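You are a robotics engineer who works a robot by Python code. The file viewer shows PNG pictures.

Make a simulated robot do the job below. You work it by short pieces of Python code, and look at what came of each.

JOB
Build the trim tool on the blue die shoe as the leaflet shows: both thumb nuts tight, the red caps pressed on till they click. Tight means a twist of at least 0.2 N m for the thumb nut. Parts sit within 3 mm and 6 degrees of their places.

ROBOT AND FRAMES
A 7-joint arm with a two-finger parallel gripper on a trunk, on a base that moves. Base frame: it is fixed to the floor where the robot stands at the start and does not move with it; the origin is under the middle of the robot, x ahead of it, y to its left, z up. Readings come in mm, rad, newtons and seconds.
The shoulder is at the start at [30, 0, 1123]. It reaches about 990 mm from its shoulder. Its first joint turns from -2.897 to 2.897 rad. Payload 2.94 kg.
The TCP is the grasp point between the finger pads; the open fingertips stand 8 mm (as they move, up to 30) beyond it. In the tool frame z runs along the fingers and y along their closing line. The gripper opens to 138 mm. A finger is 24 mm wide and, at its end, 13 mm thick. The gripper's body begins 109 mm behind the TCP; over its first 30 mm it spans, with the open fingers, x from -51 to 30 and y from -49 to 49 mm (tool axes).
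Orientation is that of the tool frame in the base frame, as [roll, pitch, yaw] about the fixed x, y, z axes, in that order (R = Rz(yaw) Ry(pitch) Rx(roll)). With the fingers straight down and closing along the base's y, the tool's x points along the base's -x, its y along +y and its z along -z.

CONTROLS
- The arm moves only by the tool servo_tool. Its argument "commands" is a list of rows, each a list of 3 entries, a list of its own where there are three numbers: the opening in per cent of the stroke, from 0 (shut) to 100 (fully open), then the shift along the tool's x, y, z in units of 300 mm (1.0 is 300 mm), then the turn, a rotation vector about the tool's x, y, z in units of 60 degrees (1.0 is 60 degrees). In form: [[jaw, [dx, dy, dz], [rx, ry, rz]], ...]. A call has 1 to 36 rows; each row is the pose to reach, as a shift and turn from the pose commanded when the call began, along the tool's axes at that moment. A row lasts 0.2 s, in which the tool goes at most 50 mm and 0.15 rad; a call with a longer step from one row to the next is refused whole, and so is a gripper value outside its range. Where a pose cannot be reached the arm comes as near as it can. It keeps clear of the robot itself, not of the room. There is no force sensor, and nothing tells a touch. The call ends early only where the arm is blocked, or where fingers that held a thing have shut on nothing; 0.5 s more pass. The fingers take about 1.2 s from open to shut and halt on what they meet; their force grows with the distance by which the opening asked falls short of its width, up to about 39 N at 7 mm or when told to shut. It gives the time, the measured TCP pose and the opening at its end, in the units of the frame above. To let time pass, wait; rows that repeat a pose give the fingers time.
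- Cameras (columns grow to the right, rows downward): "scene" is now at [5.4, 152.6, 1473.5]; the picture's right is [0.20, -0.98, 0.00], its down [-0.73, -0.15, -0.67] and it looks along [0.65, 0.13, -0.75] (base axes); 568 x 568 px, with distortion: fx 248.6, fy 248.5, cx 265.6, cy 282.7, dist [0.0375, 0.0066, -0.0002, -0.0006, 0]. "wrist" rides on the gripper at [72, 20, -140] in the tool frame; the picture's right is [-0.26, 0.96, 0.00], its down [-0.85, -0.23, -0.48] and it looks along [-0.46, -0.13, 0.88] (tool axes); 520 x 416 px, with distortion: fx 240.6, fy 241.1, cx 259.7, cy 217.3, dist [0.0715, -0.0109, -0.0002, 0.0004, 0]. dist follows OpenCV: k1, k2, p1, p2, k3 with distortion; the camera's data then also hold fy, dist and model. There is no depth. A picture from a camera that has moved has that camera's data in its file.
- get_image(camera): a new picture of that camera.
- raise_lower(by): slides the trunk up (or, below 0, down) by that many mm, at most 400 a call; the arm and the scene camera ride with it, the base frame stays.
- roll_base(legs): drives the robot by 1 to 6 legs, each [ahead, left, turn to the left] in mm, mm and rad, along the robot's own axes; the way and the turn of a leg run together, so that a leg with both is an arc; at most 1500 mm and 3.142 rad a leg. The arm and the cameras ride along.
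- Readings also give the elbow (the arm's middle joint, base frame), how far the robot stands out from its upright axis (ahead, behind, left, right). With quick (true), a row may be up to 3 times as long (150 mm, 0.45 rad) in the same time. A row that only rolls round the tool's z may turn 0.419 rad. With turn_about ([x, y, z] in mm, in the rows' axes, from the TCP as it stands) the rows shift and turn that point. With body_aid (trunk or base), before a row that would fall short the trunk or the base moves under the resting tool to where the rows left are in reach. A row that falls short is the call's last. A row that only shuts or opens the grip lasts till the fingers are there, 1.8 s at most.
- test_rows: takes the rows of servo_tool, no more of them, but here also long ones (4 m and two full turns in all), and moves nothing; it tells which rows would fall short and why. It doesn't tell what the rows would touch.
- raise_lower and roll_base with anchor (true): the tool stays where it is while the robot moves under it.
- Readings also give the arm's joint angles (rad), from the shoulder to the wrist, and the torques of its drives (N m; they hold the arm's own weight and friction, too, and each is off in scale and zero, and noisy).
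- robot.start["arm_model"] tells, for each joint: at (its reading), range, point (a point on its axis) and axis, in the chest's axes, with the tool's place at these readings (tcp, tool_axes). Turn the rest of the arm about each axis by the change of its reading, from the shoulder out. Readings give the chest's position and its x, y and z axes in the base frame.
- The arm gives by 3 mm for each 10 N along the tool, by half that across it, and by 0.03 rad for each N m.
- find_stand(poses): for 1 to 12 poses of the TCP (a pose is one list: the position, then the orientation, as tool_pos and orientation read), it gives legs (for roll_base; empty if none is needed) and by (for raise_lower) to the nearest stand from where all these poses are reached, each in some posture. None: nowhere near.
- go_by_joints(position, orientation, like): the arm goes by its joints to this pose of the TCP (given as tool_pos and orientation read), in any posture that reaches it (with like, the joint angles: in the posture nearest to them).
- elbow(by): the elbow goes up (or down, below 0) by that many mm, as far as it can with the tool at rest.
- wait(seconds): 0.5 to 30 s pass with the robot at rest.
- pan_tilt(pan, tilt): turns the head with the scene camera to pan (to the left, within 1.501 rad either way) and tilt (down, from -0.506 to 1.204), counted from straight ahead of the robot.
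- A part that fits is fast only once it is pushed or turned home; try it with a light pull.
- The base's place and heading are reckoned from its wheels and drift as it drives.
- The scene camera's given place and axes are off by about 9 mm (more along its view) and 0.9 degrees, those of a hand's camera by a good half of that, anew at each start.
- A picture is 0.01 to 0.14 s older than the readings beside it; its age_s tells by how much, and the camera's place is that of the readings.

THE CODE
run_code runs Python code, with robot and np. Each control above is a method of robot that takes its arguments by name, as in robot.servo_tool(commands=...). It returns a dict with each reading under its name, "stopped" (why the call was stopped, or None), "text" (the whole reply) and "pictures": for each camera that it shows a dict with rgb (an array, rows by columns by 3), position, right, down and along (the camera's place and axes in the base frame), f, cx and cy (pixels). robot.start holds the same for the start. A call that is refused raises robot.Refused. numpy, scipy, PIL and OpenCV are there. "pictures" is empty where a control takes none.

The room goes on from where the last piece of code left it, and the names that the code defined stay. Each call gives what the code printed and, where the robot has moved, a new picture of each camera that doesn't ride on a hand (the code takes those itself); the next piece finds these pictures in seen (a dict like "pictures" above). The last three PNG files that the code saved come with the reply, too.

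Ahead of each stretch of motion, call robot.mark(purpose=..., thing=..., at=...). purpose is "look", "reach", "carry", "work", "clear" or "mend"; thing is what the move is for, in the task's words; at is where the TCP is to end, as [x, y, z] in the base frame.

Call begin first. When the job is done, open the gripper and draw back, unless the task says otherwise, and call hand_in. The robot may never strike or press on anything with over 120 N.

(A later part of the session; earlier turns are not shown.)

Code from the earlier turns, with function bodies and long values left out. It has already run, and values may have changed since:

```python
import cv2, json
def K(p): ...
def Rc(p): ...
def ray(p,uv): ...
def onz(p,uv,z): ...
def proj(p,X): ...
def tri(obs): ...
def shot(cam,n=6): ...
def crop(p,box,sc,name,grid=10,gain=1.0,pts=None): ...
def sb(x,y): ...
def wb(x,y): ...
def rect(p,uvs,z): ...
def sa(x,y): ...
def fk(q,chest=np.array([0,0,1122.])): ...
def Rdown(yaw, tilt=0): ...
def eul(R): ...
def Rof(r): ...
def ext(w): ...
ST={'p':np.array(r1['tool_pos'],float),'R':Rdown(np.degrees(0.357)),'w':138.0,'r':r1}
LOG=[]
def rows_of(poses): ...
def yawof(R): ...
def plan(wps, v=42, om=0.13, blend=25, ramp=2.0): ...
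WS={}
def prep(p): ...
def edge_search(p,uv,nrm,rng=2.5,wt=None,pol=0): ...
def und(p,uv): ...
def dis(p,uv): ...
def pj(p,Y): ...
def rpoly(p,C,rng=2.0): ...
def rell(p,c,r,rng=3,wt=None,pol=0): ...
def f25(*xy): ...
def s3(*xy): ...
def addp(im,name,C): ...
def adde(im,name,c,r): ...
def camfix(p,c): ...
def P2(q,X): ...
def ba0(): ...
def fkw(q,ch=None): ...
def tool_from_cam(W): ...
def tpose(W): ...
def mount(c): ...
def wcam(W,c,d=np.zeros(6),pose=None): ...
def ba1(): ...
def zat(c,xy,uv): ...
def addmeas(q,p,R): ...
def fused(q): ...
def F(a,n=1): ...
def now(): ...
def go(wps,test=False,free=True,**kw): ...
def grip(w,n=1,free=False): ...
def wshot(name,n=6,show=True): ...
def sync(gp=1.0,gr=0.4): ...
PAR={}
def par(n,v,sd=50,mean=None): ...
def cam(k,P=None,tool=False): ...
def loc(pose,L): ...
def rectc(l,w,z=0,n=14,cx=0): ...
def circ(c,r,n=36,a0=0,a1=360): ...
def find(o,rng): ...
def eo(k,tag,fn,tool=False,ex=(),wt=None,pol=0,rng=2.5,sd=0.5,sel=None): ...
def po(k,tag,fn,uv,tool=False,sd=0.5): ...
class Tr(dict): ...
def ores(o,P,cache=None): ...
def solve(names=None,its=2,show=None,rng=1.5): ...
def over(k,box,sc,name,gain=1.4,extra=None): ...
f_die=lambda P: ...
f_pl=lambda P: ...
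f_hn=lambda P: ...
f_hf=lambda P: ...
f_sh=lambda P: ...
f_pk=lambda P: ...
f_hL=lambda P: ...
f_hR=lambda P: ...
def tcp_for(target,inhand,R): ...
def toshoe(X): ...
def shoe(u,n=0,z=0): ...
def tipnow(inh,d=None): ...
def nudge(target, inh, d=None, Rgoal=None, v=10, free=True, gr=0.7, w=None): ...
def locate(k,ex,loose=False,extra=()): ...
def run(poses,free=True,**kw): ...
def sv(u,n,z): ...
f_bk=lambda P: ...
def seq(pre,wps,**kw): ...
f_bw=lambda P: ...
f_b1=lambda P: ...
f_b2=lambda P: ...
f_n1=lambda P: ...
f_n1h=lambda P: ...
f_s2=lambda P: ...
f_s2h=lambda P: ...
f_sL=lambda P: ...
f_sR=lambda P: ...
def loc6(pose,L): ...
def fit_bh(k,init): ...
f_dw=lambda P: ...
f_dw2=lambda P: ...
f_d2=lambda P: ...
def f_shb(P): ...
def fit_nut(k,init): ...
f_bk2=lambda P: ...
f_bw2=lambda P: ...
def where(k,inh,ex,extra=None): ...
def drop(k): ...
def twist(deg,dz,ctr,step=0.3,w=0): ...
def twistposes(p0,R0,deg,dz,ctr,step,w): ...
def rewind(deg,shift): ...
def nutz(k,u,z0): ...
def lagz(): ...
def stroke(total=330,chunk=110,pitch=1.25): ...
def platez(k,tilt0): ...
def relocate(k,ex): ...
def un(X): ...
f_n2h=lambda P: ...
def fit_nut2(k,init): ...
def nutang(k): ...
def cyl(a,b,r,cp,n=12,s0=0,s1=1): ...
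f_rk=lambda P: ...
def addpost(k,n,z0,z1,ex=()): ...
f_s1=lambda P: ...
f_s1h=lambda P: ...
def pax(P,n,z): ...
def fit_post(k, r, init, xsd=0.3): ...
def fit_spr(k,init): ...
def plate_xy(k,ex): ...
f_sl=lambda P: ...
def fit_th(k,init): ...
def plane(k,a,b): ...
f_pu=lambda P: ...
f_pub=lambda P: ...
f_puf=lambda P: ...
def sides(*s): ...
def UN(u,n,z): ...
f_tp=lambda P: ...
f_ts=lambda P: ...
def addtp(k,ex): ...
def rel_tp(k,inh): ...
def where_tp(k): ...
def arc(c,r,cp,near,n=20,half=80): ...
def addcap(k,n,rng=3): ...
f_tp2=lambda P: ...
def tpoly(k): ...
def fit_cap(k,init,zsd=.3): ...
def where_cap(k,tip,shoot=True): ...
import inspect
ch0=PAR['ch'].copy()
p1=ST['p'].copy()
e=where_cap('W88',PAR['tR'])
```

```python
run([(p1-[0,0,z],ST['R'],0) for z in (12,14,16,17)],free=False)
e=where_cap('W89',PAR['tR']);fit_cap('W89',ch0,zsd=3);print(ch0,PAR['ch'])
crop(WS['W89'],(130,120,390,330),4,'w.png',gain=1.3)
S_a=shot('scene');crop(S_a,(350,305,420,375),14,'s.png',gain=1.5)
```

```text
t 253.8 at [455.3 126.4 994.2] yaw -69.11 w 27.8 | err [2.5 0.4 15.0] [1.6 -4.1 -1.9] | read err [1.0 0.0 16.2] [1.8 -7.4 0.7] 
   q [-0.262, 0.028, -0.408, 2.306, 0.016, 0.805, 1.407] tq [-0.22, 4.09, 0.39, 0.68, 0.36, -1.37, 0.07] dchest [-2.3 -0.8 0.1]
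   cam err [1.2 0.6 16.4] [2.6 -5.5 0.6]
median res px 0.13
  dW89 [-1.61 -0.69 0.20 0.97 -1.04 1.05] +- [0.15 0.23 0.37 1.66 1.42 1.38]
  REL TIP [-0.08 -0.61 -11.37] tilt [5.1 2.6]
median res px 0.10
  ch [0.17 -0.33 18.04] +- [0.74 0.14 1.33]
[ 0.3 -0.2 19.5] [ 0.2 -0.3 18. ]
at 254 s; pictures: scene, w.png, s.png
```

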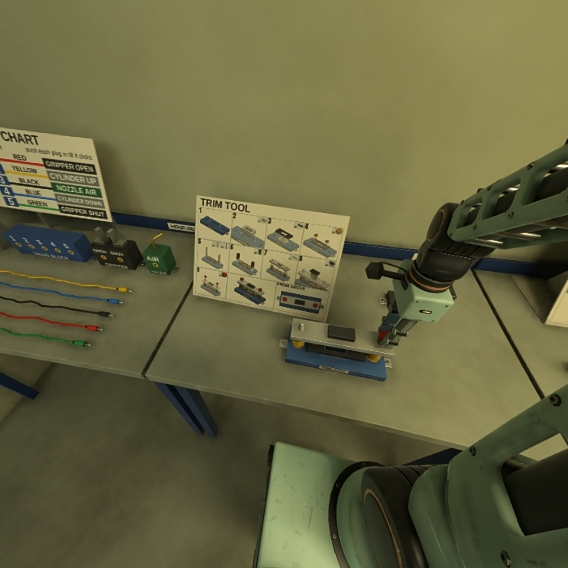

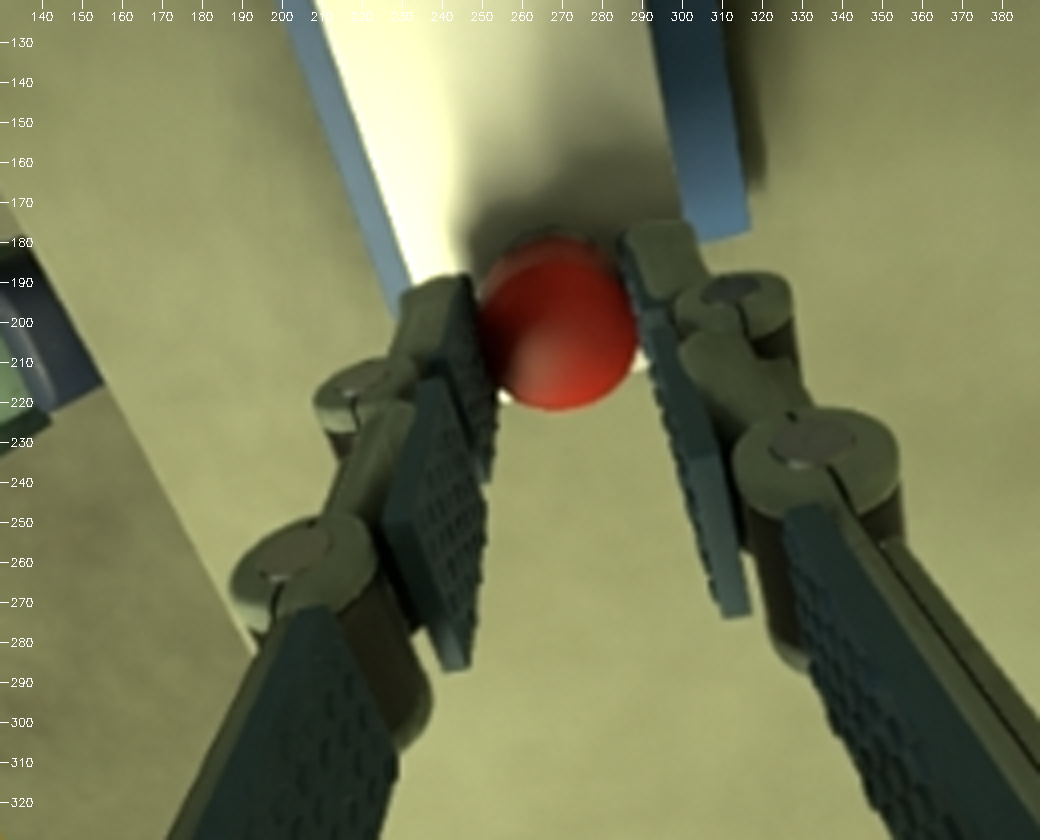

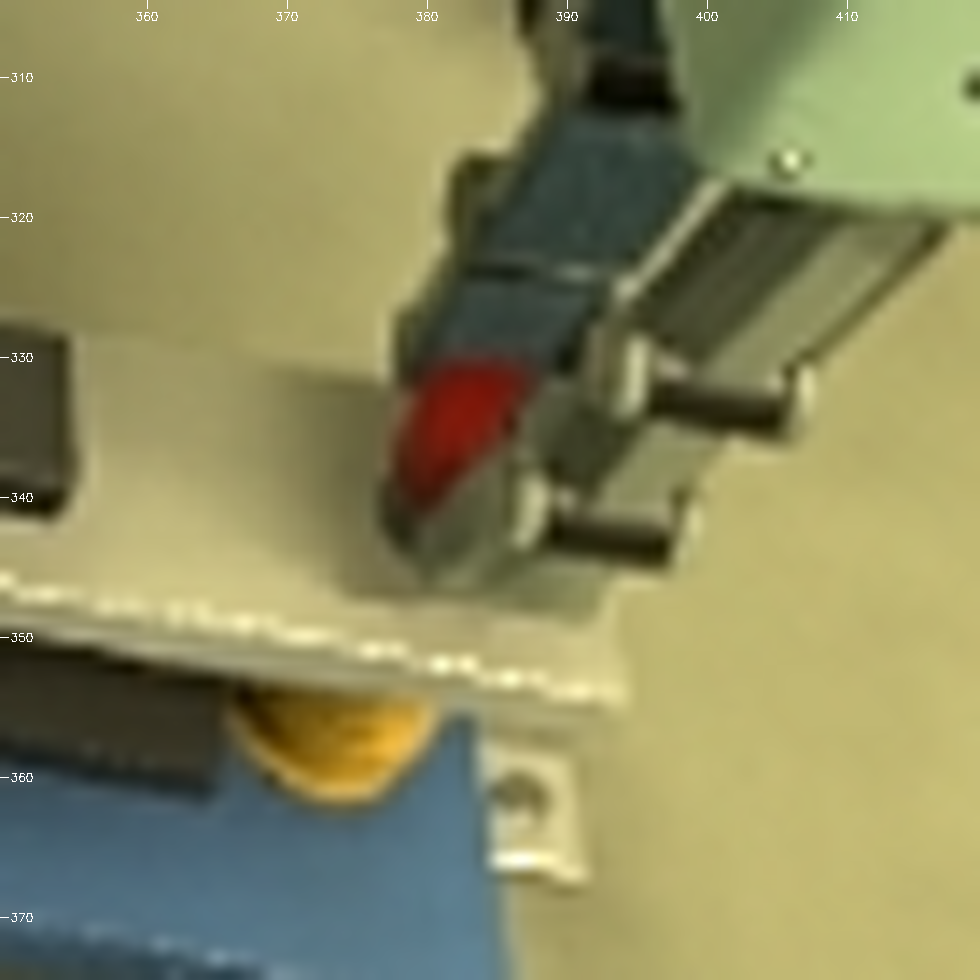

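```python
p2=ST['p'].copy()
robot.mark(purpose='work',thing='try the red cap with a light pull',at=list(map(float,p2+[0,0,19])))
run([(p2+[0,0,z],ST['R'],0) for z in (4,10,15,18,19.5)],free=False)
e=where_cap('W90',PAR['tR']);fit_cap('W90',ch0,zsd=3);print(ch0,PAR['ch'])
crop(WS['W90'],(130,120,390,330),4,'w.png',gain=1.3)
S_b=shot('scene');crop(S_b,(350,305,420,375),14,'s.png',gain=1.5)
```

```text
t 255.3 at [453.3 126.0 998.9] yaw -69.04 w 27.8 | err [0.5 -0.1 0.2] [0.4 -2.1 -0.7] | read err [0.9 -0.3 -1.6] [-1.1 0.2 -0.3] 
   q [-0.262, 0.014, -0.405, 2.304, 0.007, 0.822, 1.415] tq [1.02, -6.25, 0.02, -5.77, -0.01, 0.13, 0.0] dchest [-0.2 0.2 -0.4]
   cam err [1.0 0.8 -0.5] [0.2 -0.7 -0.5]
median res px 0.10
  dW90 [0.14 -0.21 -1.37 -0.21 0.09 0.47] +- [0.17 0.28 0.37 1.73 1.44 1.37]
  REL TIP [-0.04 -0.25 -8.29] tilt [2.0 0.2]
median res px 0.09
  ch [0.58 -0.28 17.25] +- [0.68 0.13 1.22]
[ 0.3 -0.2 19.5] [ 0.6 -0.3 17.2]
at 255 s; pictures: scene, w.png, s.png
```

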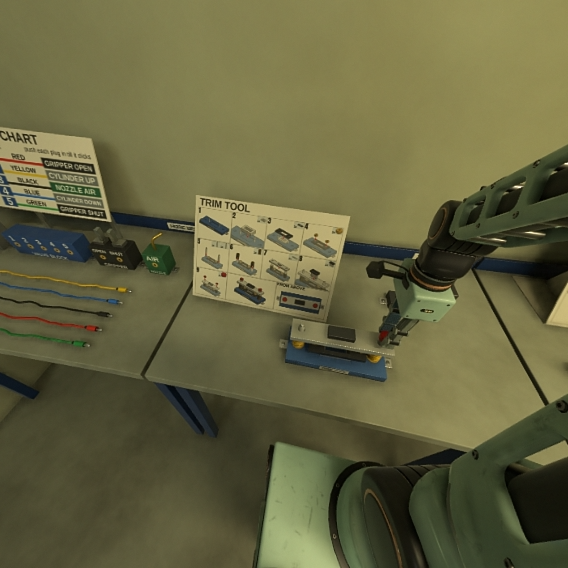

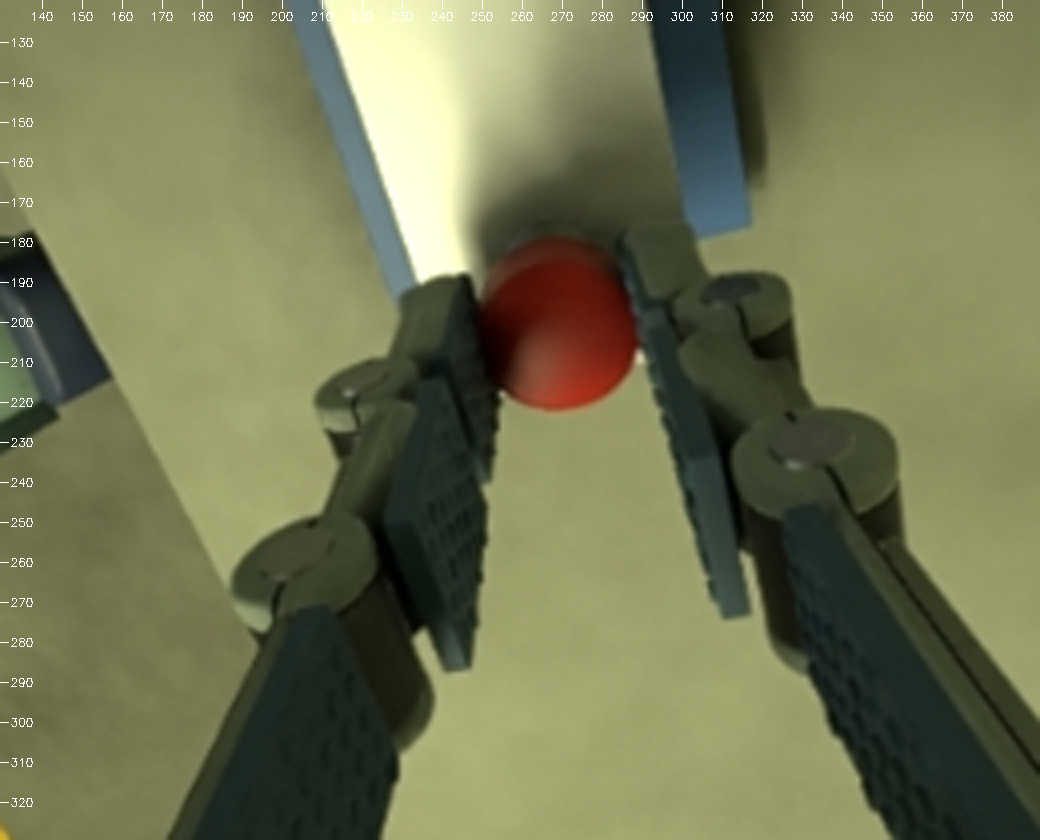

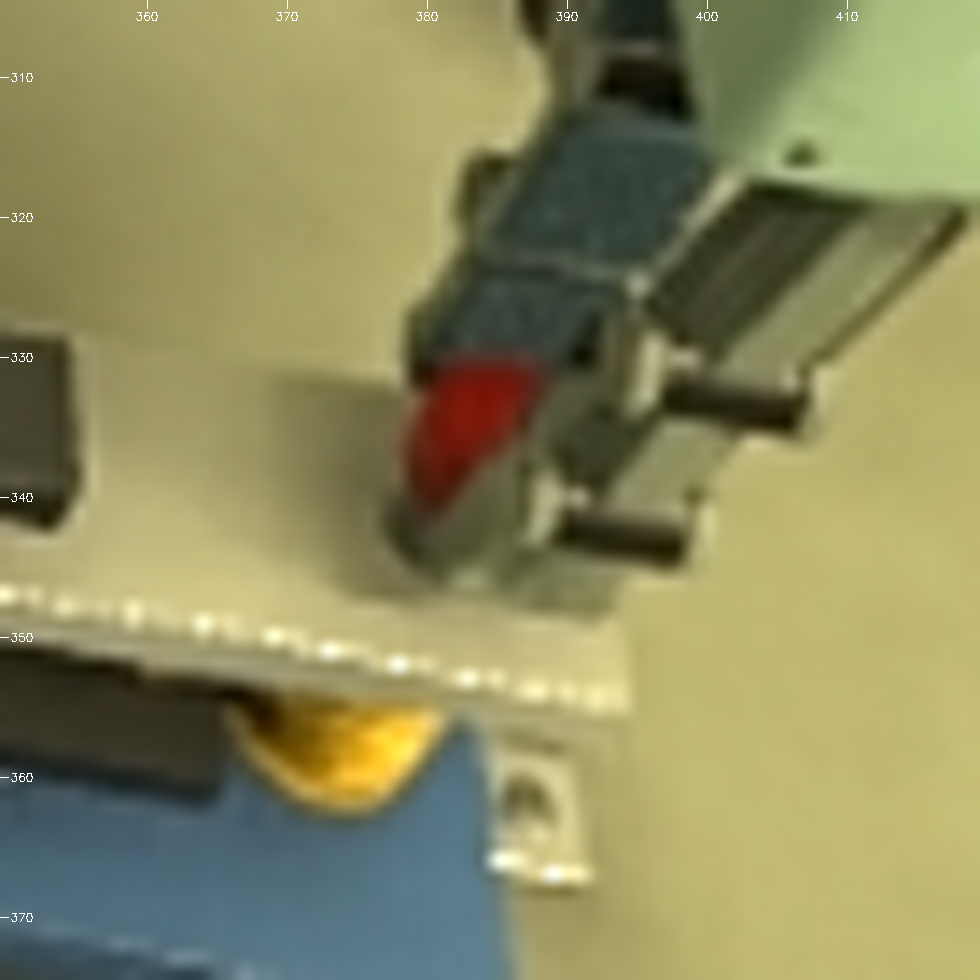

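```python
print({k:F(v,1) for k,v in PAR.items() if not k.startswith('dW')})
for i,(p,R,w,r) in enumerate(LOG[-60:]):
    print(r['time_s'],F(p),'%.0f'%yawof(R),w,r['gripper_width'],F(np.array(r['tool_pos'])-p),r['joint torques'])
from PIL import Image
ims=[]
for k in ['W83','W84','W85','W86','W87','W90']:
    a=np.clip(WS[k]['rgb'][145:215,235:305].astype(float)*2.0,0,255).astype(np.uint8)
    ims.append(cv2.resize(a,None,fx=7,fy=7,interpolation=cv2.INTER_CUBIC))
Image.fromarray(np.vstack([np.hstack(ims[:3]),np.hstack(ims[3:])])).save('m.png')
r=robot.get_image(camera='wrist');print(r['text'])
```

```text
{'cw': '[-2.4 -6.0 9.0 13.1 1.4 -2.2]', 'cs': '[-10.0 -3.3 1.2 8.7 1.6 -3.7]', 'fing': '[28.0 12.0]', 'die': '[567.4 14.6 877.1 -33.3]', 'dies': '[75.9 46.1 52.1 22.0]', 'pl': '[546.3 -132.3 872.5 20.7]', 'pls': '[235.4 53.6 93.9 8.7 11.2]', 'sh': '[418.8 213.4 880.3 111.0]', 'shs': '[243.5 99.7 77.4 47.4]', 'hol': '[93.9 8.3 10.7]', 'stud': '[53.9 33.3 3.1]', 'dh': '[-0.7 -0.2 21.6 0.0]', 'bk': '[225.2 526.9 868.2 99.3]', 'bks': '[138.0 53.9 62.2 32.5 54.0 4.7]', 'tab': '[863.4]', 'n1': '[283.7 411.8 873.2]', 'nuts': '[12.7 4.1]', 'sp2': '[322.7 542.3 913.4]', 'sps': '[15.9 11.4]', 'bh': '[1.1 -0.1 22.7 -0.1 0.0 0.1]', 'die2': '[418.1 213.0 892.5 110.7]', 'nh': '[-1.7 -0.1 22.3]', 'bk2': '[418.6 212.1 901.8 111.0]', 'nz': '[37.2 -0.0 0.0]', 'bk3': '[416.7 212.6 905.2 -1.7 -2.0 0.7]', 'n2': '[830.2 231.9 873.3]', 'rk': '[693.1 83.2 889.0 111.5]', 'rks': '[116.0 50.0]', 'pa': '[681.0 116.1]', 'pb': '[706.1 50.6]', 'ps': '[8.0 10.5 976.0 4.1]', 'sp1': '[610.2 203.9 913.5]', 'ph': '[-0.9 0.1 -0.6 -0.7 97.1]', 'rkz': '[885.9 8.9]', 'sph': '[-0.0 -0.2 6.3]', 'bk4': '[418.4 212.7 901.5 111.0]', 'slot': '[51.1 21.4]', 'th': '[-0.7 -0.1 18.3 -0.2 0.2 0.2]', 'pu': '[711.7 252.4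 902.0 7.4]', 'pus': '[62.8 30.6 10.7 49.5 19.0]', 'tp': '[419.7 213.3 949.1 -68.9]', 'uh': '[-0.7 -0.1 20.6 -0.2]', 'ub': '[50.0 44.6]', 'c1': '[438.5 -10.6 870.4]', 'cs_': '[13.8 858.8]', 'c2': '[710.1 464.3 870.0]', 'tp2': '[419.7 213.5 949.1 -68.9]', 'tR': '[453.0 125.9 974.2]', 'tL': '[385.2 301.8 973.2]', 'tr': '[4.2]', 'ch': '[0.6 -0.3 17.2]'}
157.7 [438.3 163.4 936.3] 38 0 25.2 [0.9 0.7 0.2] [0.98, -7.82, -0.69, -6.05, 0.08, -0.76, 0.5]
160.3 [399.6 263.5 936.6] 41 40 39.9 [0.3 0.3 -0.3] [1.23, -7.94, 0.04, -4.24, 0.17, -0.12, -0.03]
161.2 [399.0 263.2 936.6] 41 0 25.1 [0.9 0.3 0.0] [1.15, -7.47, 0.05, -4.36, -0.18, -0.12, 0.03]
162.0 [399.0 263.2 936.6] 31 0 25.1 [0.9 0.3 0.0] [1.37, -6.8, -0.83, -3.54, -0.57, 0.38, 0.14]
162.7 [399.0 263.2 936.6] 21 0 25.1 [0.8 0.4 0.0] [2.22, -7.43, -1.07, -4.25, -0.54, -0.08, 0.25]
163.4 [399.0 263.2 936.6] 11 0 25.1 [0.8 0.4 -0.1] [2.3, -6.84, -1.18, -4.29, -0.38, 0.08, 0.27]
164.1 [399.0 263.2 936.6] 1 0 25.1 [0.7 0.5 -0.1] [1.4, -7.42, -1.08, -3.48, -0.44, 0.31, 0.38]
164.8 [399.0 263.2 936.6] -9 0 25.1 [0.9 0.5 -0.1] [1.98, -7.24, -1.09, -4.31, -0.01, -0.06, 0.68]
165.5 [399.0 263.2 936.6] -9 40 40.1 [-0.7 0.5 0.0] [0.39, -7.38, 0.01, -3.86, -0.03, -0.08, 0.09]
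168.4 [681.7 115.2 1018.0] 21 40 40.1 [-0.6 0.9 0.5] [0.67, -13.31, -0.75, -5.56, -0.06, -0.18, 0.06]
169.8 [681.6 115.3 959.3] 21 30 30.1 [-0.7 1.5 0.5] [0.98, -13.74, -0.63, -5.29, 0.08, -0.18, -0.01]
170.5 [681.6 115.3 959.3] 21 0 15.9 [-0.3 1.6 1.1] [0.98, -13.63, -0.67, -5.68, 0.01, -0.14, 0.02]
174.7 [385.1 301.1 984.8] 21 0 15.9 [-0.2 -0.1 -0.5] [0.14, -7.84, 0.11, -5.58, -0.08, 0.02, 0.07]
176.1 [384.9 302.3 974.3] 21 0 15.9 [-0.3 -1.3 -0.2] [0.7, -7.39, -0.03, -5.21, -0.02, -0.16, 0.05]
177.4 [384.9 302.3 956.3] 21 0 15.9 [0.5 -1.0 2.7] [0.86, -6.43, -0.21, -4.35, -0.12, -0.45, 0.13]
178.1 [384.9 302.3 950.3] 21 0 15.9 [0.5 -1.0 8.7] [0.42, -2.84, 0.18, -1.73, -0.04, -0.64, 0.08]
178.9 [384.9 302.3 957.8] 21 36 35.7 [-0.8 -0.4 0.2] [1.12, -7.74, 0.06, -4.53, 0.06, -0.09, 0.01]
182.5 [706.6 49.6 959.3] 21 36 35.7 [-2.0 1.4 -0.4] [1.0, -15.12, -0.76, -5.72, 0.03, -0.19, 0.02]
183.2 [706.6 49.6 959.3] 21 0 20.9 [-1.9 1.3 -0.4] [0.77, -14.36, -0.95, -5.69, 0.12, 0.0, 0.01]
186.8 [451.8 125.6 985.2] 21 0 20.9 [3.7 0.7 0.3] [1.19, -7.12, -0.08, -5.49, 0.01, -0.05, 0.02]
187.5 [448.6 125.3 981.7] 21 0 20.9 [0.7 -0.4 1.9] [0.53, -6.72, -0.03, -5.29, -0.02, -0.08, 0.04]
188.6 [449.4 126.2 973.7] 21 0 20.9 [0.9 0.4 -0.5] [1.14, -7.18, -0.23, -4.91, -0.01, 0.38, 0.04]
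190.2 [449.4 126.2 952.7] 21 0 20.9 [1.9 -0.9 6.7] [1.06, -3.05, -0.22, -1.72, 0.06, -0.1, -0.01]
190.9 [449.4 126.2 958.2] 21 40 39.9 [-1.2 0.3 -0.9] [0.82, -6.85, -0.02, -4.78, 0.03, -0.01, -0.02]
194.0 [610.2 203.9 920.0] 5 48 48.0 [-1.2 0.6 -1.0] [1.22, -13.18, -0.12, -4.85, 0.08, -0.14, -0.03]
195.1 [610.2 203.9 920.0] 5 25 31.0 [-1.2 0.6 -0.7] [0.63, -12.61, -0.59, -5.07, 0.02, -0.08, 0.07]
198.6 [451.9 126.8 1041.3] -65 25 31.0 [-0.1 -1.7 0.9] [0.73, -5.36, 0.2, -5.52, -0.11, -0.17, -0.02]
200.1 [451.5 127.2 1005.3] -65 25 31.0 [-0.1 -0.3 0.5] [0.56, -5.96, -0.1, -5.28, 0.02, -0.03, -0.02]
201.7 [451.5 127.2 939.4] -65 25 31.0 [0.9 -0.4 2.4] [-0.12, -6.33, -0.24, -4.02, 0.1, -0.18, 0.05]
202.3 [451.5 127.2 940.9] -65 48 48.3 [-0.1 -1.6 1.9] [1.09, -6.33, -0.35, -4.17, 0.08, -0.03, -0.08]
206.4 [322.7 542.3 919.0] -60 48 48.1 [-0.6 -0.0 0.3] [1.16, -14.07, 0.34, -5.18, -0.01, -0.21, -0.01]
207.4 [322.7 542.3 919.0] -60 25 30.9 [-0.2 -0.2 0.6] [0.34, -13.45, 0.75, -5.38, 0.06, -0.07, -0.01]
210.2 [384.9 301.6 1043.6] -62 25 30.9 [-0.4 -1.0 1.2] [1.47, -6.5, -0.16, -6.12, 0.04, -0.18, 0.01]
212.3 [384.9 302.1 940.1] -62 25 30.9 [0.0 0.1 2.8] [1.41, -7.77, -0.18, -4.1, 0.0, -0.13, -0.09]
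212.9 [384.9 302.1 941.3] -62 50 49.6 [-0.1 -0.2 1.6] [0.39, -7.88, 0.0, -4.42, -0.08, -0.15, 0.1]
217.1 [545.5 -132.4 912.0] 21 72 71.5 [0.5 -0.5 0.0] [-0.01, -11.13, -1.65, -4.64, -0.07, 0.09, 0.05]
218.3 [545.2 -132.7 889.5] 21 66 65.8 [0.7 -0.6 -0.7] [0.06, -11.52, -2.0, -4.07, -0.1, -0.17, 0.09]
219.4 [545.2 -132.7 889.5] 21 0 53.6 [0.2 0.5 1.2] [2.26, -10.94, -1.51, -4.47, 0.02, -0.57, -0.18]
224.0 [418.7 213.7 1016.4] -69 0 53.6 [-0.7 -0.5 -0.6] [0.29, -6.38, 0.36, -6.4, -0.02, -0.08, 0.11]
225.5 [418.9 214.2 989.4] -69 0 53.6 [0.2 -0.1 0.3] [0.74, -7.36, 0.15, -5.66, 0.15, -0.15, -0.03]
226.9 [419.5 214.5 965.9] -69 0 53.6 [0.5 -1.0 2.1] [1.19, -6.39, -0.11, -5.16, 0.24, -0.48, -0.24]
227.4 [419.5 214.5 967.4] -69 70 69.9 [0.7 -0.8 0.7] [0.2, -6.18, 0.11, -5.07, -0.06, -0.03, 0.1]
231.2 [712.4 251.6 946.0] 7 48 48.3 [2.3 1.8 0.3] [1.25, -16.16, -0.58, -5.54, 0.11, -0.13, -0.04]
232.4 [710.3 250.8 923.4] 7 44 44.5 [0.5 1.4 0.6] [1.28, -16.0, -0.26, -5.68, 0.12, -0.03, -0.05]
233.1 [710.3 250.8 923.4] 7 20 30.0 [0.6 1.3 0.4] [0.76, -15.78, -0.81, -5.76, 0.14, 0.02, 0.08]
237.1 [419.6 213.9 1020.2] -69 20 30.0 [2.0 0.3 1.4] [0.98, -6.79, 0.15, -6.42, 0.15, -0.04, -0.02]
238.0 [419.2 214.3 1014.5] -69 20 30.0 [-0.1 0.1 -0.1] [1.07, -6.24, 0.04, -5.72, 0.09, -0.19, -0.06]
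238.9 [419.8 214.1 1010.0] -69 20 30.0 [0.8 1.6 1.2] [0.94, -6.76, 0.25, -5.74, -0.02, -0.16, -0.05]
240.5 [419.8 214.1 980.4] -69 20 30.0 [-0.6 1.0 1.8] [0.76, -5.65, 0.24, -4.52, 0.41, -0.55, -0.22]
241.1 [419.8 214.1 975.9] -69 20 30.0 [-0.6 1.0 6.2] [0.82, -2.55, -0.12, -3.47, 0.18, -0.73, -0.13]
242.0 [419.8 214.1 981.4] -69 46 45.3 [0.2 0.1 0.8] [0.61, -6.11, 0.18, -5.16, 0.04, -0.05, 0.04]
244.0 [446.2 37.3 1030.0] -69 44 45.3 [0.4 -1.3 1.5] [0.18, -4.44, 0.28, -5.17, 0.0, -0.18, 0.05]
245.7 [438.5 -9.8 889.9] -69 44 45.3 [-0.2 -1.7 0.5] [1.27, -7.02, -1.04, -3.45, -0.05, -0.27, -0.05]
246.4 [438.5 -9.8 889.9] -69 0 27.8 [-0.3 -2.0 0.5] [0.66, -7.05, -0.66, -3.09, 0.04, -0.1, 0.06]
248.8 [453.2 126.1 1009.2] -69 0 27.8 [-0.1 -0.2 -1.5] [0.67, -5.9, 0.08, -4.92, -0.05, -0.17, 0.11]
250.2 [452.7 125.5 1004.2] -69 0 27.8 [-0.0 -1.2 0.1] [0.34, -5.67, 0.29, -5.1, -0.04, -0.15, 0.09]
251.6 [452.7 126.1 996.2] -69 0 27.8 [-0.4 -0.6 0.1] [0.11, -4.35, 0.53, -4.56, 0.3, -0.36, 0.09]
252.8 [452.7 126.1 986.2] -69 0 27.8 [-0.1 -0.7 10.0] [0.68, 0.92, 0.35, -1.52, 0.39, -1.71, -0.02]
253.8 [452.7 126.1 979.2] -69 0 27.8 [1.0 0.0 16.2] [-0.22, 4.09, 0.39, 0.68, 0.36, -1.37, 0.07]
255.3 [452.7 126.1 998.7] -69 0 27.8 [0.9 -0.3 -1.6] [1.02, -6.25, 0.02, -5.77, -0.01, 0.13, 0.0]
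taken
at 255 s; pictures: m.png
```

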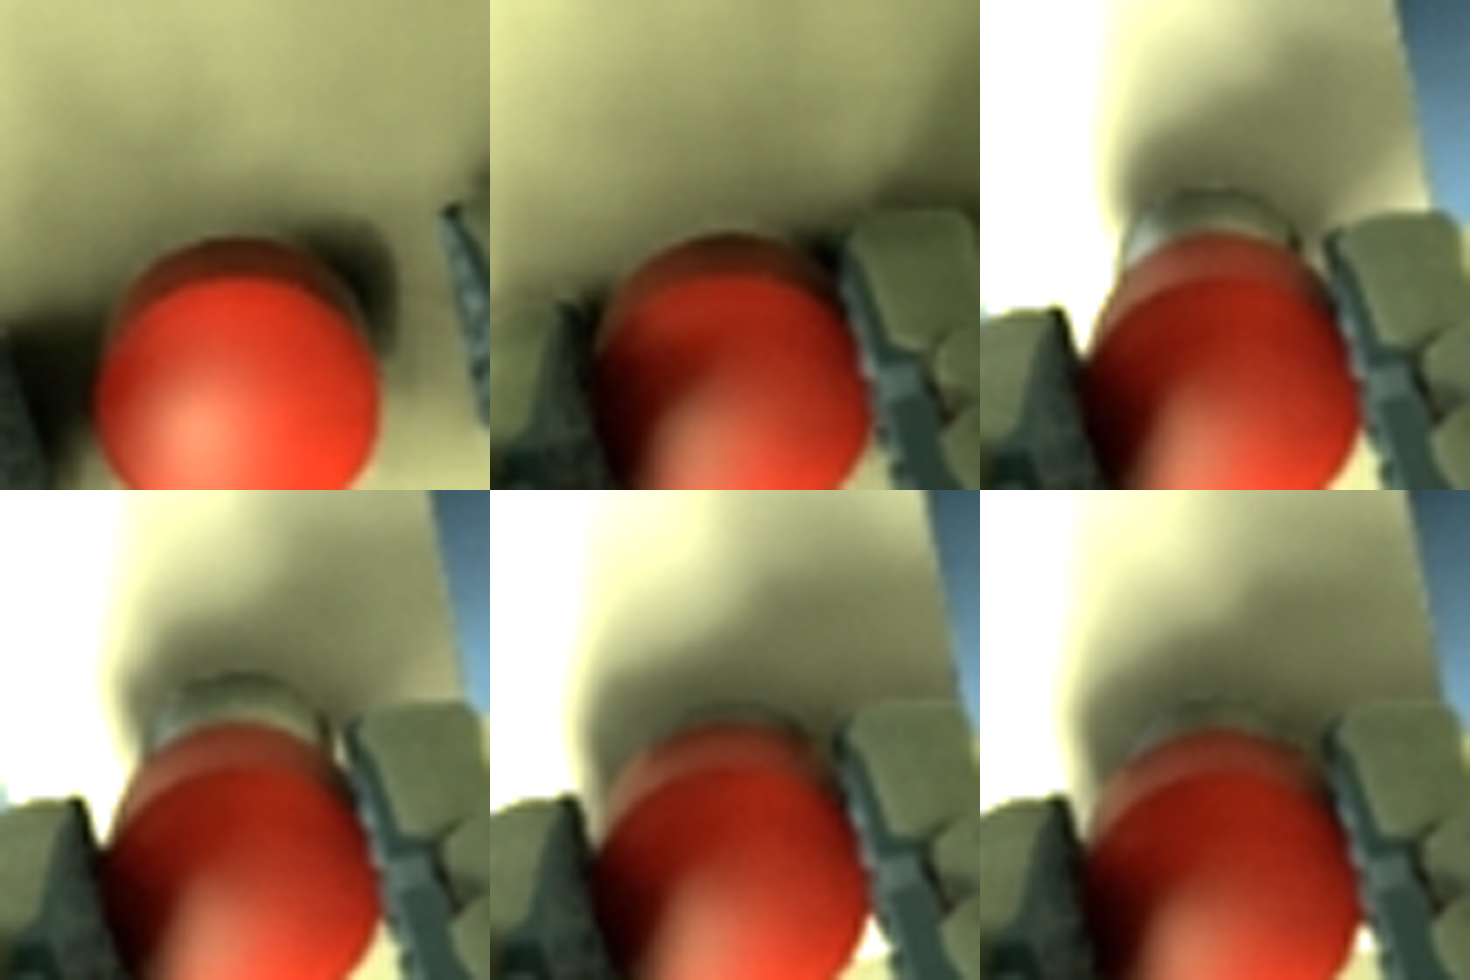

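```python
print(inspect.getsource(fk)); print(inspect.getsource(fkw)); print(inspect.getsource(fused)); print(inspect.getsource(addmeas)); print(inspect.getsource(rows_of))
print(robot.start['arm_model'])
r=robot.test_rows(commands=[[0,[0,0,0],[0,0,0]]]);print(r.keys(),r['text'])
print(ST['r']['text'])
print(len(LOG))
for i,(p,R,w,r) in enumerate(LOG[:-60]):
    print(i,r['time_s'],F(p),'%.0f'%yawof(R),w,r['gripper_width'],F(np.array(r['tool_pos'])-p),r['joint torques'])
```

```text
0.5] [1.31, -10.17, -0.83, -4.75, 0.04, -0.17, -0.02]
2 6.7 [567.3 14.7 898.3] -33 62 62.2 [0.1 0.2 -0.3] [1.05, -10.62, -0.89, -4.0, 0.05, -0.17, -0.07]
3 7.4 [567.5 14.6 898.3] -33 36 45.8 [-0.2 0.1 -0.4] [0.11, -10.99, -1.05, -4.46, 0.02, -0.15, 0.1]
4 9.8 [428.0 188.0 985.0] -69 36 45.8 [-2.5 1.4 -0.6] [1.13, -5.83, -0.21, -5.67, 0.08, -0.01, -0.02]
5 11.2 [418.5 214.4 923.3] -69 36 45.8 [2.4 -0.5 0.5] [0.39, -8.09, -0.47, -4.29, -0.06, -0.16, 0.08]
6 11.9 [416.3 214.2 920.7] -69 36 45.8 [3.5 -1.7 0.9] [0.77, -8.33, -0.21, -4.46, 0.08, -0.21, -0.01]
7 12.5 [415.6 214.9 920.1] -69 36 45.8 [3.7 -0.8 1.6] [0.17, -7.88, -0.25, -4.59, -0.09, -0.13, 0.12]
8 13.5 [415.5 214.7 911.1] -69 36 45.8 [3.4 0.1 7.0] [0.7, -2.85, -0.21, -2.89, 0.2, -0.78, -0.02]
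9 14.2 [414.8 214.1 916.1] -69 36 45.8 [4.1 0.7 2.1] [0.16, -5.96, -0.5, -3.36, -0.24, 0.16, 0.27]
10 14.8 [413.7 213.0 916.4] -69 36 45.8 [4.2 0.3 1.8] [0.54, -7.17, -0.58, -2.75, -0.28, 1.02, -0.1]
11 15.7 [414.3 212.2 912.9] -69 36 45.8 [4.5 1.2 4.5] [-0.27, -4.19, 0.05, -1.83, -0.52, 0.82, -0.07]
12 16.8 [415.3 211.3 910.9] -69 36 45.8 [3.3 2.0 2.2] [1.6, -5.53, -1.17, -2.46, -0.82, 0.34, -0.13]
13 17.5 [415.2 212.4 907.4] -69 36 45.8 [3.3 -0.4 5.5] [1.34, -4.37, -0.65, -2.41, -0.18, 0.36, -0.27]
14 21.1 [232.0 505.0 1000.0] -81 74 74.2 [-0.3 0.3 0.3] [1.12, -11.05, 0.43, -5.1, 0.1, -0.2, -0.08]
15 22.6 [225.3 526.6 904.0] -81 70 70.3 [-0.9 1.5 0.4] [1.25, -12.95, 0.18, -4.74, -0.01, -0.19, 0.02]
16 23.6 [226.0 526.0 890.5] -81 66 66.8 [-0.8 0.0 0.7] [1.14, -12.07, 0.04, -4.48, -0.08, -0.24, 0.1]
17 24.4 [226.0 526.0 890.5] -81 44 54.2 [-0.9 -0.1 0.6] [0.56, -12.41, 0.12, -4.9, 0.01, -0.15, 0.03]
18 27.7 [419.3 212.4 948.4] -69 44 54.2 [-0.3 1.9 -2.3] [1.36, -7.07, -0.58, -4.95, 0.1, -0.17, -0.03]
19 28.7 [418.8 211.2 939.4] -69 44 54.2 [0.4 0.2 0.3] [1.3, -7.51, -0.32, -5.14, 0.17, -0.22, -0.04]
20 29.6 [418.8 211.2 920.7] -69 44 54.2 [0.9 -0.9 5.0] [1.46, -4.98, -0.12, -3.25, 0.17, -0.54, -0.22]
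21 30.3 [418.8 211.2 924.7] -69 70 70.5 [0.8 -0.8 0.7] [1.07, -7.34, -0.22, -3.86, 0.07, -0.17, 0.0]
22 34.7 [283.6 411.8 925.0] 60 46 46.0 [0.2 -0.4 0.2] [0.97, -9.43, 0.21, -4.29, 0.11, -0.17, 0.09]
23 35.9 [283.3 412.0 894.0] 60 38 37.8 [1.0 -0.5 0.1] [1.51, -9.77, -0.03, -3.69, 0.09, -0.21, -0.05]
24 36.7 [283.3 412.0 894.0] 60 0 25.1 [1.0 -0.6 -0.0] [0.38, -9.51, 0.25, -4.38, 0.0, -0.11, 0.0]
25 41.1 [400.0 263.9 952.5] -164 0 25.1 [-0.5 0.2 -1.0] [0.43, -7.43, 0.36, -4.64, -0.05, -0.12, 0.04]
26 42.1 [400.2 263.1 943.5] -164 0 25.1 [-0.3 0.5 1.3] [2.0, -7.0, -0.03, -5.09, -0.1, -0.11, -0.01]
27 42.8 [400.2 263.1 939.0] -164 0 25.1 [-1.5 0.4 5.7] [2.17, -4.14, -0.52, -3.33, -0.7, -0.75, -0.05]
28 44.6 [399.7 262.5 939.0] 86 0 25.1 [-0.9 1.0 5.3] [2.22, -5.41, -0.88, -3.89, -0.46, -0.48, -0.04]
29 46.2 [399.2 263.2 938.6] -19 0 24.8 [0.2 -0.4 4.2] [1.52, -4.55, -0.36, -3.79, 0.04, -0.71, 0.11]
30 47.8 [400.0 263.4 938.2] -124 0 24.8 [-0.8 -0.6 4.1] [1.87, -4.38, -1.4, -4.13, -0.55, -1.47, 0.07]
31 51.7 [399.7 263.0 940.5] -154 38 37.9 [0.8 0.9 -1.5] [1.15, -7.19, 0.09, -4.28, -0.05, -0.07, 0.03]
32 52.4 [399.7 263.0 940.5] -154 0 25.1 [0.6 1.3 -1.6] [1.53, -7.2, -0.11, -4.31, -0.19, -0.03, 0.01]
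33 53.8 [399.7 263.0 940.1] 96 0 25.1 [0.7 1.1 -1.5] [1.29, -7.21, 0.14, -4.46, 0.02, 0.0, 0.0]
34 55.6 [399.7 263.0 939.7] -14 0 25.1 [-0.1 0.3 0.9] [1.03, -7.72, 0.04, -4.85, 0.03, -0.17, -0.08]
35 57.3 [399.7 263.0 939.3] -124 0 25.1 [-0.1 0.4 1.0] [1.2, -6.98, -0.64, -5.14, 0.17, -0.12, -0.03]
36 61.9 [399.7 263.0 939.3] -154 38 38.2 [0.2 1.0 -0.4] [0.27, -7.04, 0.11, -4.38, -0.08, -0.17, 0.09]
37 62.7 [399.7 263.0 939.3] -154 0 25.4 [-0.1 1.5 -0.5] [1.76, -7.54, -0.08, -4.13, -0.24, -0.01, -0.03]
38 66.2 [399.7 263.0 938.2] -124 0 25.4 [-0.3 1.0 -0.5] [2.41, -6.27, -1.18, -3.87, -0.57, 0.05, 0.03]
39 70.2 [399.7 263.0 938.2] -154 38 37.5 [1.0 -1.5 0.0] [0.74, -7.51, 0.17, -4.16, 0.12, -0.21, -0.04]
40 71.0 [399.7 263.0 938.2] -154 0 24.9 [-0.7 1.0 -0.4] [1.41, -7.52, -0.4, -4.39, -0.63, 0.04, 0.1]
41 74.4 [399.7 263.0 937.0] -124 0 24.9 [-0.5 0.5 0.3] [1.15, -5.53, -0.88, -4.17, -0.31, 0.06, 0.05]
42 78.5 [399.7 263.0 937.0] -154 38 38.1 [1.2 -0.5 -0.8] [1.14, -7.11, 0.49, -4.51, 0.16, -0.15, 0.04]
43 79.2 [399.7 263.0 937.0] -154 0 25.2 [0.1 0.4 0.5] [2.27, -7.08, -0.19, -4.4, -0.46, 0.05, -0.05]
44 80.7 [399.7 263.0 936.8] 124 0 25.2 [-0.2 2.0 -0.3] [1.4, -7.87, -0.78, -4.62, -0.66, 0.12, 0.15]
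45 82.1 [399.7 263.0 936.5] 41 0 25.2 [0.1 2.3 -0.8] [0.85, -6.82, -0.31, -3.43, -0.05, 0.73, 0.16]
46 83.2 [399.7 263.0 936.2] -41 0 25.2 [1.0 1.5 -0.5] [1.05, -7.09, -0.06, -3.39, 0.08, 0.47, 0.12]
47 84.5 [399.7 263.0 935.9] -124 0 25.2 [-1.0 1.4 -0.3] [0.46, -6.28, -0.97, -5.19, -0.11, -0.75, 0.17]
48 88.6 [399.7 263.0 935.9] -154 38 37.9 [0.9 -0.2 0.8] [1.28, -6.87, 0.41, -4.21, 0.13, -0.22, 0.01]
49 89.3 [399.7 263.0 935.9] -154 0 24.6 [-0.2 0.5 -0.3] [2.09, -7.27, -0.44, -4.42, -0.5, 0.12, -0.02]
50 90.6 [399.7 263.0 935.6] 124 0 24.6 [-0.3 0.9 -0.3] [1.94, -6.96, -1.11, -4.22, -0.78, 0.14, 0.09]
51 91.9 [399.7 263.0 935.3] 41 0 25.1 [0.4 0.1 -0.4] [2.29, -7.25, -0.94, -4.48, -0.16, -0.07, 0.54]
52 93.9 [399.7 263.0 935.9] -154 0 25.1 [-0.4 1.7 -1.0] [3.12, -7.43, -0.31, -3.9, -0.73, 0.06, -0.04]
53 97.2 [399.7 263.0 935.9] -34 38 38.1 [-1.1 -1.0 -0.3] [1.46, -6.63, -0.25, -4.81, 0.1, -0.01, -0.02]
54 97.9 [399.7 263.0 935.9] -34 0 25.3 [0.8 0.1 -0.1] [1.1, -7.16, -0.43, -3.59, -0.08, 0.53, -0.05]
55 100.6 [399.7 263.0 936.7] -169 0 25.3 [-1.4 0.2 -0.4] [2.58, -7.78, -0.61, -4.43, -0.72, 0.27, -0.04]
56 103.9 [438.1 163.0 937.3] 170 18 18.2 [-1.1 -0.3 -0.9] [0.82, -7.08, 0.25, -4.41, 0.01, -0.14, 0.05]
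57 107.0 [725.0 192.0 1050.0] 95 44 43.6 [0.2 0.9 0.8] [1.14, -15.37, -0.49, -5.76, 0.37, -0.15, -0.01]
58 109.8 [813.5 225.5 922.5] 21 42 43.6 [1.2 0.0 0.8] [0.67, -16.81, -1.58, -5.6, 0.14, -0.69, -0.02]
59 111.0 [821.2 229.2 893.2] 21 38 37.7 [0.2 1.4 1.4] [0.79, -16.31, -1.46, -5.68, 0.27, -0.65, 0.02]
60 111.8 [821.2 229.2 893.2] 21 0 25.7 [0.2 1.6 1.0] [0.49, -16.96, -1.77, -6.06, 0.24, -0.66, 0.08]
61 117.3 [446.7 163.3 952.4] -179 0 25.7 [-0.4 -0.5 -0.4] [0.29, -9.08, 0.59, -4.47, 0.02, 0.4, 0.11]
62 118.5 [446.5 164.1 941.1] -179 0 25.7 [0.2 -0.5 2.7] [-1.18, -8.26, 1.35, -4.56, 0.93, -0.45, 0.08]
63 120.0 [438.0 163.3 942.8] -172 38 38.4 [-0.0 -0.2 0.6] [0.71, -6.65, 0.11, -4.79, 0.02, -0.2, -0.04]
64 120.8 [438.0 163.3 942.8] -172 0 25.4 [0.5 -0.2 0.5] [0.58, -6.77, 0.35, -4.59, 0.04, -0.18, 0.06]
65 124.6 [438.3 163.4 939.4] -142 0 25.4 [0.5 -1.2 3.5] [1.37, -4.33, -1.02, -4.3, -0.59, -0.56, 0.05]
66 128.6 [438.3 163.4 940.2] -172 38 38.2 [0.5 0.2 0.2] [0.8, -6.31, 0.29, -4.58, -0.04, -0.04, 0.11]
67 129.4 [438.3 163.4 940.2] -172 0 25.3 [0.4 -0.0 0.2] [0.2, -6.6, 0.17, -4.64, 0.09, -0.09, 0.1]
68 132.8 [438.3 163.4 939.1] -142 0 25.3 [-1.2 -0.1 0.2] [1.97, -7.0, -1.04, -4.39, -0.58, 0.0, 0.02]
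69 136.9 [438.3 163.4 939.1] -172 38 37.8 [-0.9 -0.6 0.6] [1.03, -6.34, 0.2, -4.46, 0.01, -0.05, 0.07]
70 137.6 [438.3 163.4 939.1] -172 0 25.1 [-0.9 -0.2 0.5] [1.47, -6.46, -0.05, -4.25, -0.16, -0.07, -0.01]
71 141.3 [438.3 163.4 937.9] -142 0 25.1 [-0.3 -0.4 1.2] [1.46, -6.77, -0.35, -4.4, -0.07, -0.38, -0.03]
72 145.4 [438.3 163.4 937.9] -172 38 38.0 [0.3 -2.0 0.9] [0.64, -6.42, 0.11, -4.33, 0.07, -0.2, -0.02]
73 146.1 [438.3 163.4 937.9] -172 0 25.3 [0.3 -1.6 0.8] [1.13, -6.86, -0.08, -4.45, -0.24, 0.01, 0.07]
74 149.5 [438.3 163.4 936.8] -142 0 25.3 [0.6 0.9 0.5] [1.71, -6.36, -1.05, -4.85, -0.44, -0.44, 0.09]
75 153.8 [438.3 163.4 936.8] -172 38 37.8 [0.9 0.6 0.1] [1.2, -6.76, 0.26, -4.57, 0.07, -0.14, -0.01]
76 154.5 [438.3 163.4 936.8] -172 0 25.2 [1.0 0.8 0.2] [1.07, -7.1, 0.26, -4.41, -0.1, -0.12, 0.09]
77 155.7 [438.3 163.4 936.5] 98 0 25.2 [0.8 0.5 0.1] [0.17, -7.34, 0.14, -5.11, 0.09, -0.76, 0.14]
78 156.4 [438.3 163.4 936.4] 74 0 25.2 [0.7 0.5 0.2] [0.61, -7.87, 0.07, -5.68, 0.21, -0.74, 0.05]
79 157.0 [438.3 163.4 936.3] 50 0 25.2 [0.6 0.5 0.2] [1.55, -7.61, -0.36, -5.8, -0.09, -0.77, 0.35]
at 255 s; pictures: scene
```

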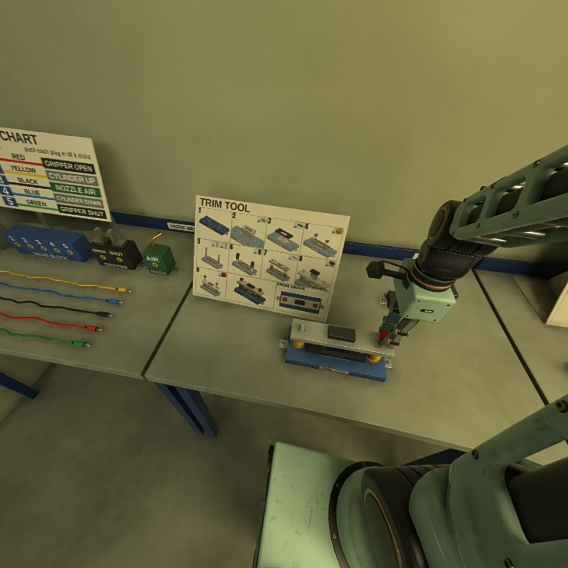

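```python
print(robot.start['arm_model'])
r=robot.test_rows(commands=[[0,[0,0,0],[0,0,0]]]);print(r.keys(),r['text'])
print(ST['r']['text'])
print(len(LOG))
```

```text
{'at': [0.17017, -0.00052, -0.47997, 1.84167, -0.00105, 1.30027, -0.64961], 'range': [[-2.86234, 2.86234], [-1.46608, 2.05949], [-2.56563, 2.56563], [0.03491, 2.56563], [-2.86234, 2.86234], [-2.00713, 2.00713], [-3.00197, 3.00197]], 'point': [[30.0, 0.0, -140.0], [30.0, 0.0, 0.0], [29.9, 0.0, 108.0], [57.0, -20.7, 360.0], [150.2, -91.5, 363.1], [332.8, -230.3, 299.5], [332.8, -230.4, 229.5]], 'axis': [[0.0, 0.0, -1.0], [0.1693, 0.9856, 0.0], [-0.0006, 0.0001, 1.0], [0.6052, 0.7961, 0.0003], [0.7672, -0.5832, -0.267], [0.605, 0.7962, -0.0007], [-0.0002, -0.0008, -1.0]], 'slides': [False, False, False, False, False, False, False], 'tcp': [332.8, -230.5, 27.5], 'tool_axes': [[-1.0, 0.0002, 0.0002], [0.0002, 1.0, -0.0008], [-0.0002, -0.0008, -1.0]]}
dict_keys(['stopped', 'text', 'every row is in reach', 'pictures']) every row is in reach
time_s: 255.3
tool_pos: [453.6, 125.8, 997.1]
orientation: [-3.141, 0.001, 1.937]
gripper_width: 27.8
joint angles: [-0.262, 0.014, -0.405, 2.304, 0.007, 0.822, 1.415]
joint torques: [1.02, -6.25, 0.02, -5.77, -0.01, 0.13, 0.0]
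elbow: [177.4, 65.3, 1483.3]
joints allow a turn about the tool's z of: [1.571, -4.363]
trunk travel left (down, up): [-344.0, 110.0]
robot x, y, heading: [114.2, 48.3, 0.355]
stands out: [394.0, 283.0, 283.0, 283.0]
chest position: [112.1, 46.0, 1122.5]
chest axes: [[0.9365, 0.3505, -0.0002], [-0.3505, 0.9365, 0.0], [0.0002, 0.0001, 1.0]]
head pan, tilt: [0.202, 0.841]
140
at 255 s; pictures: scene
```

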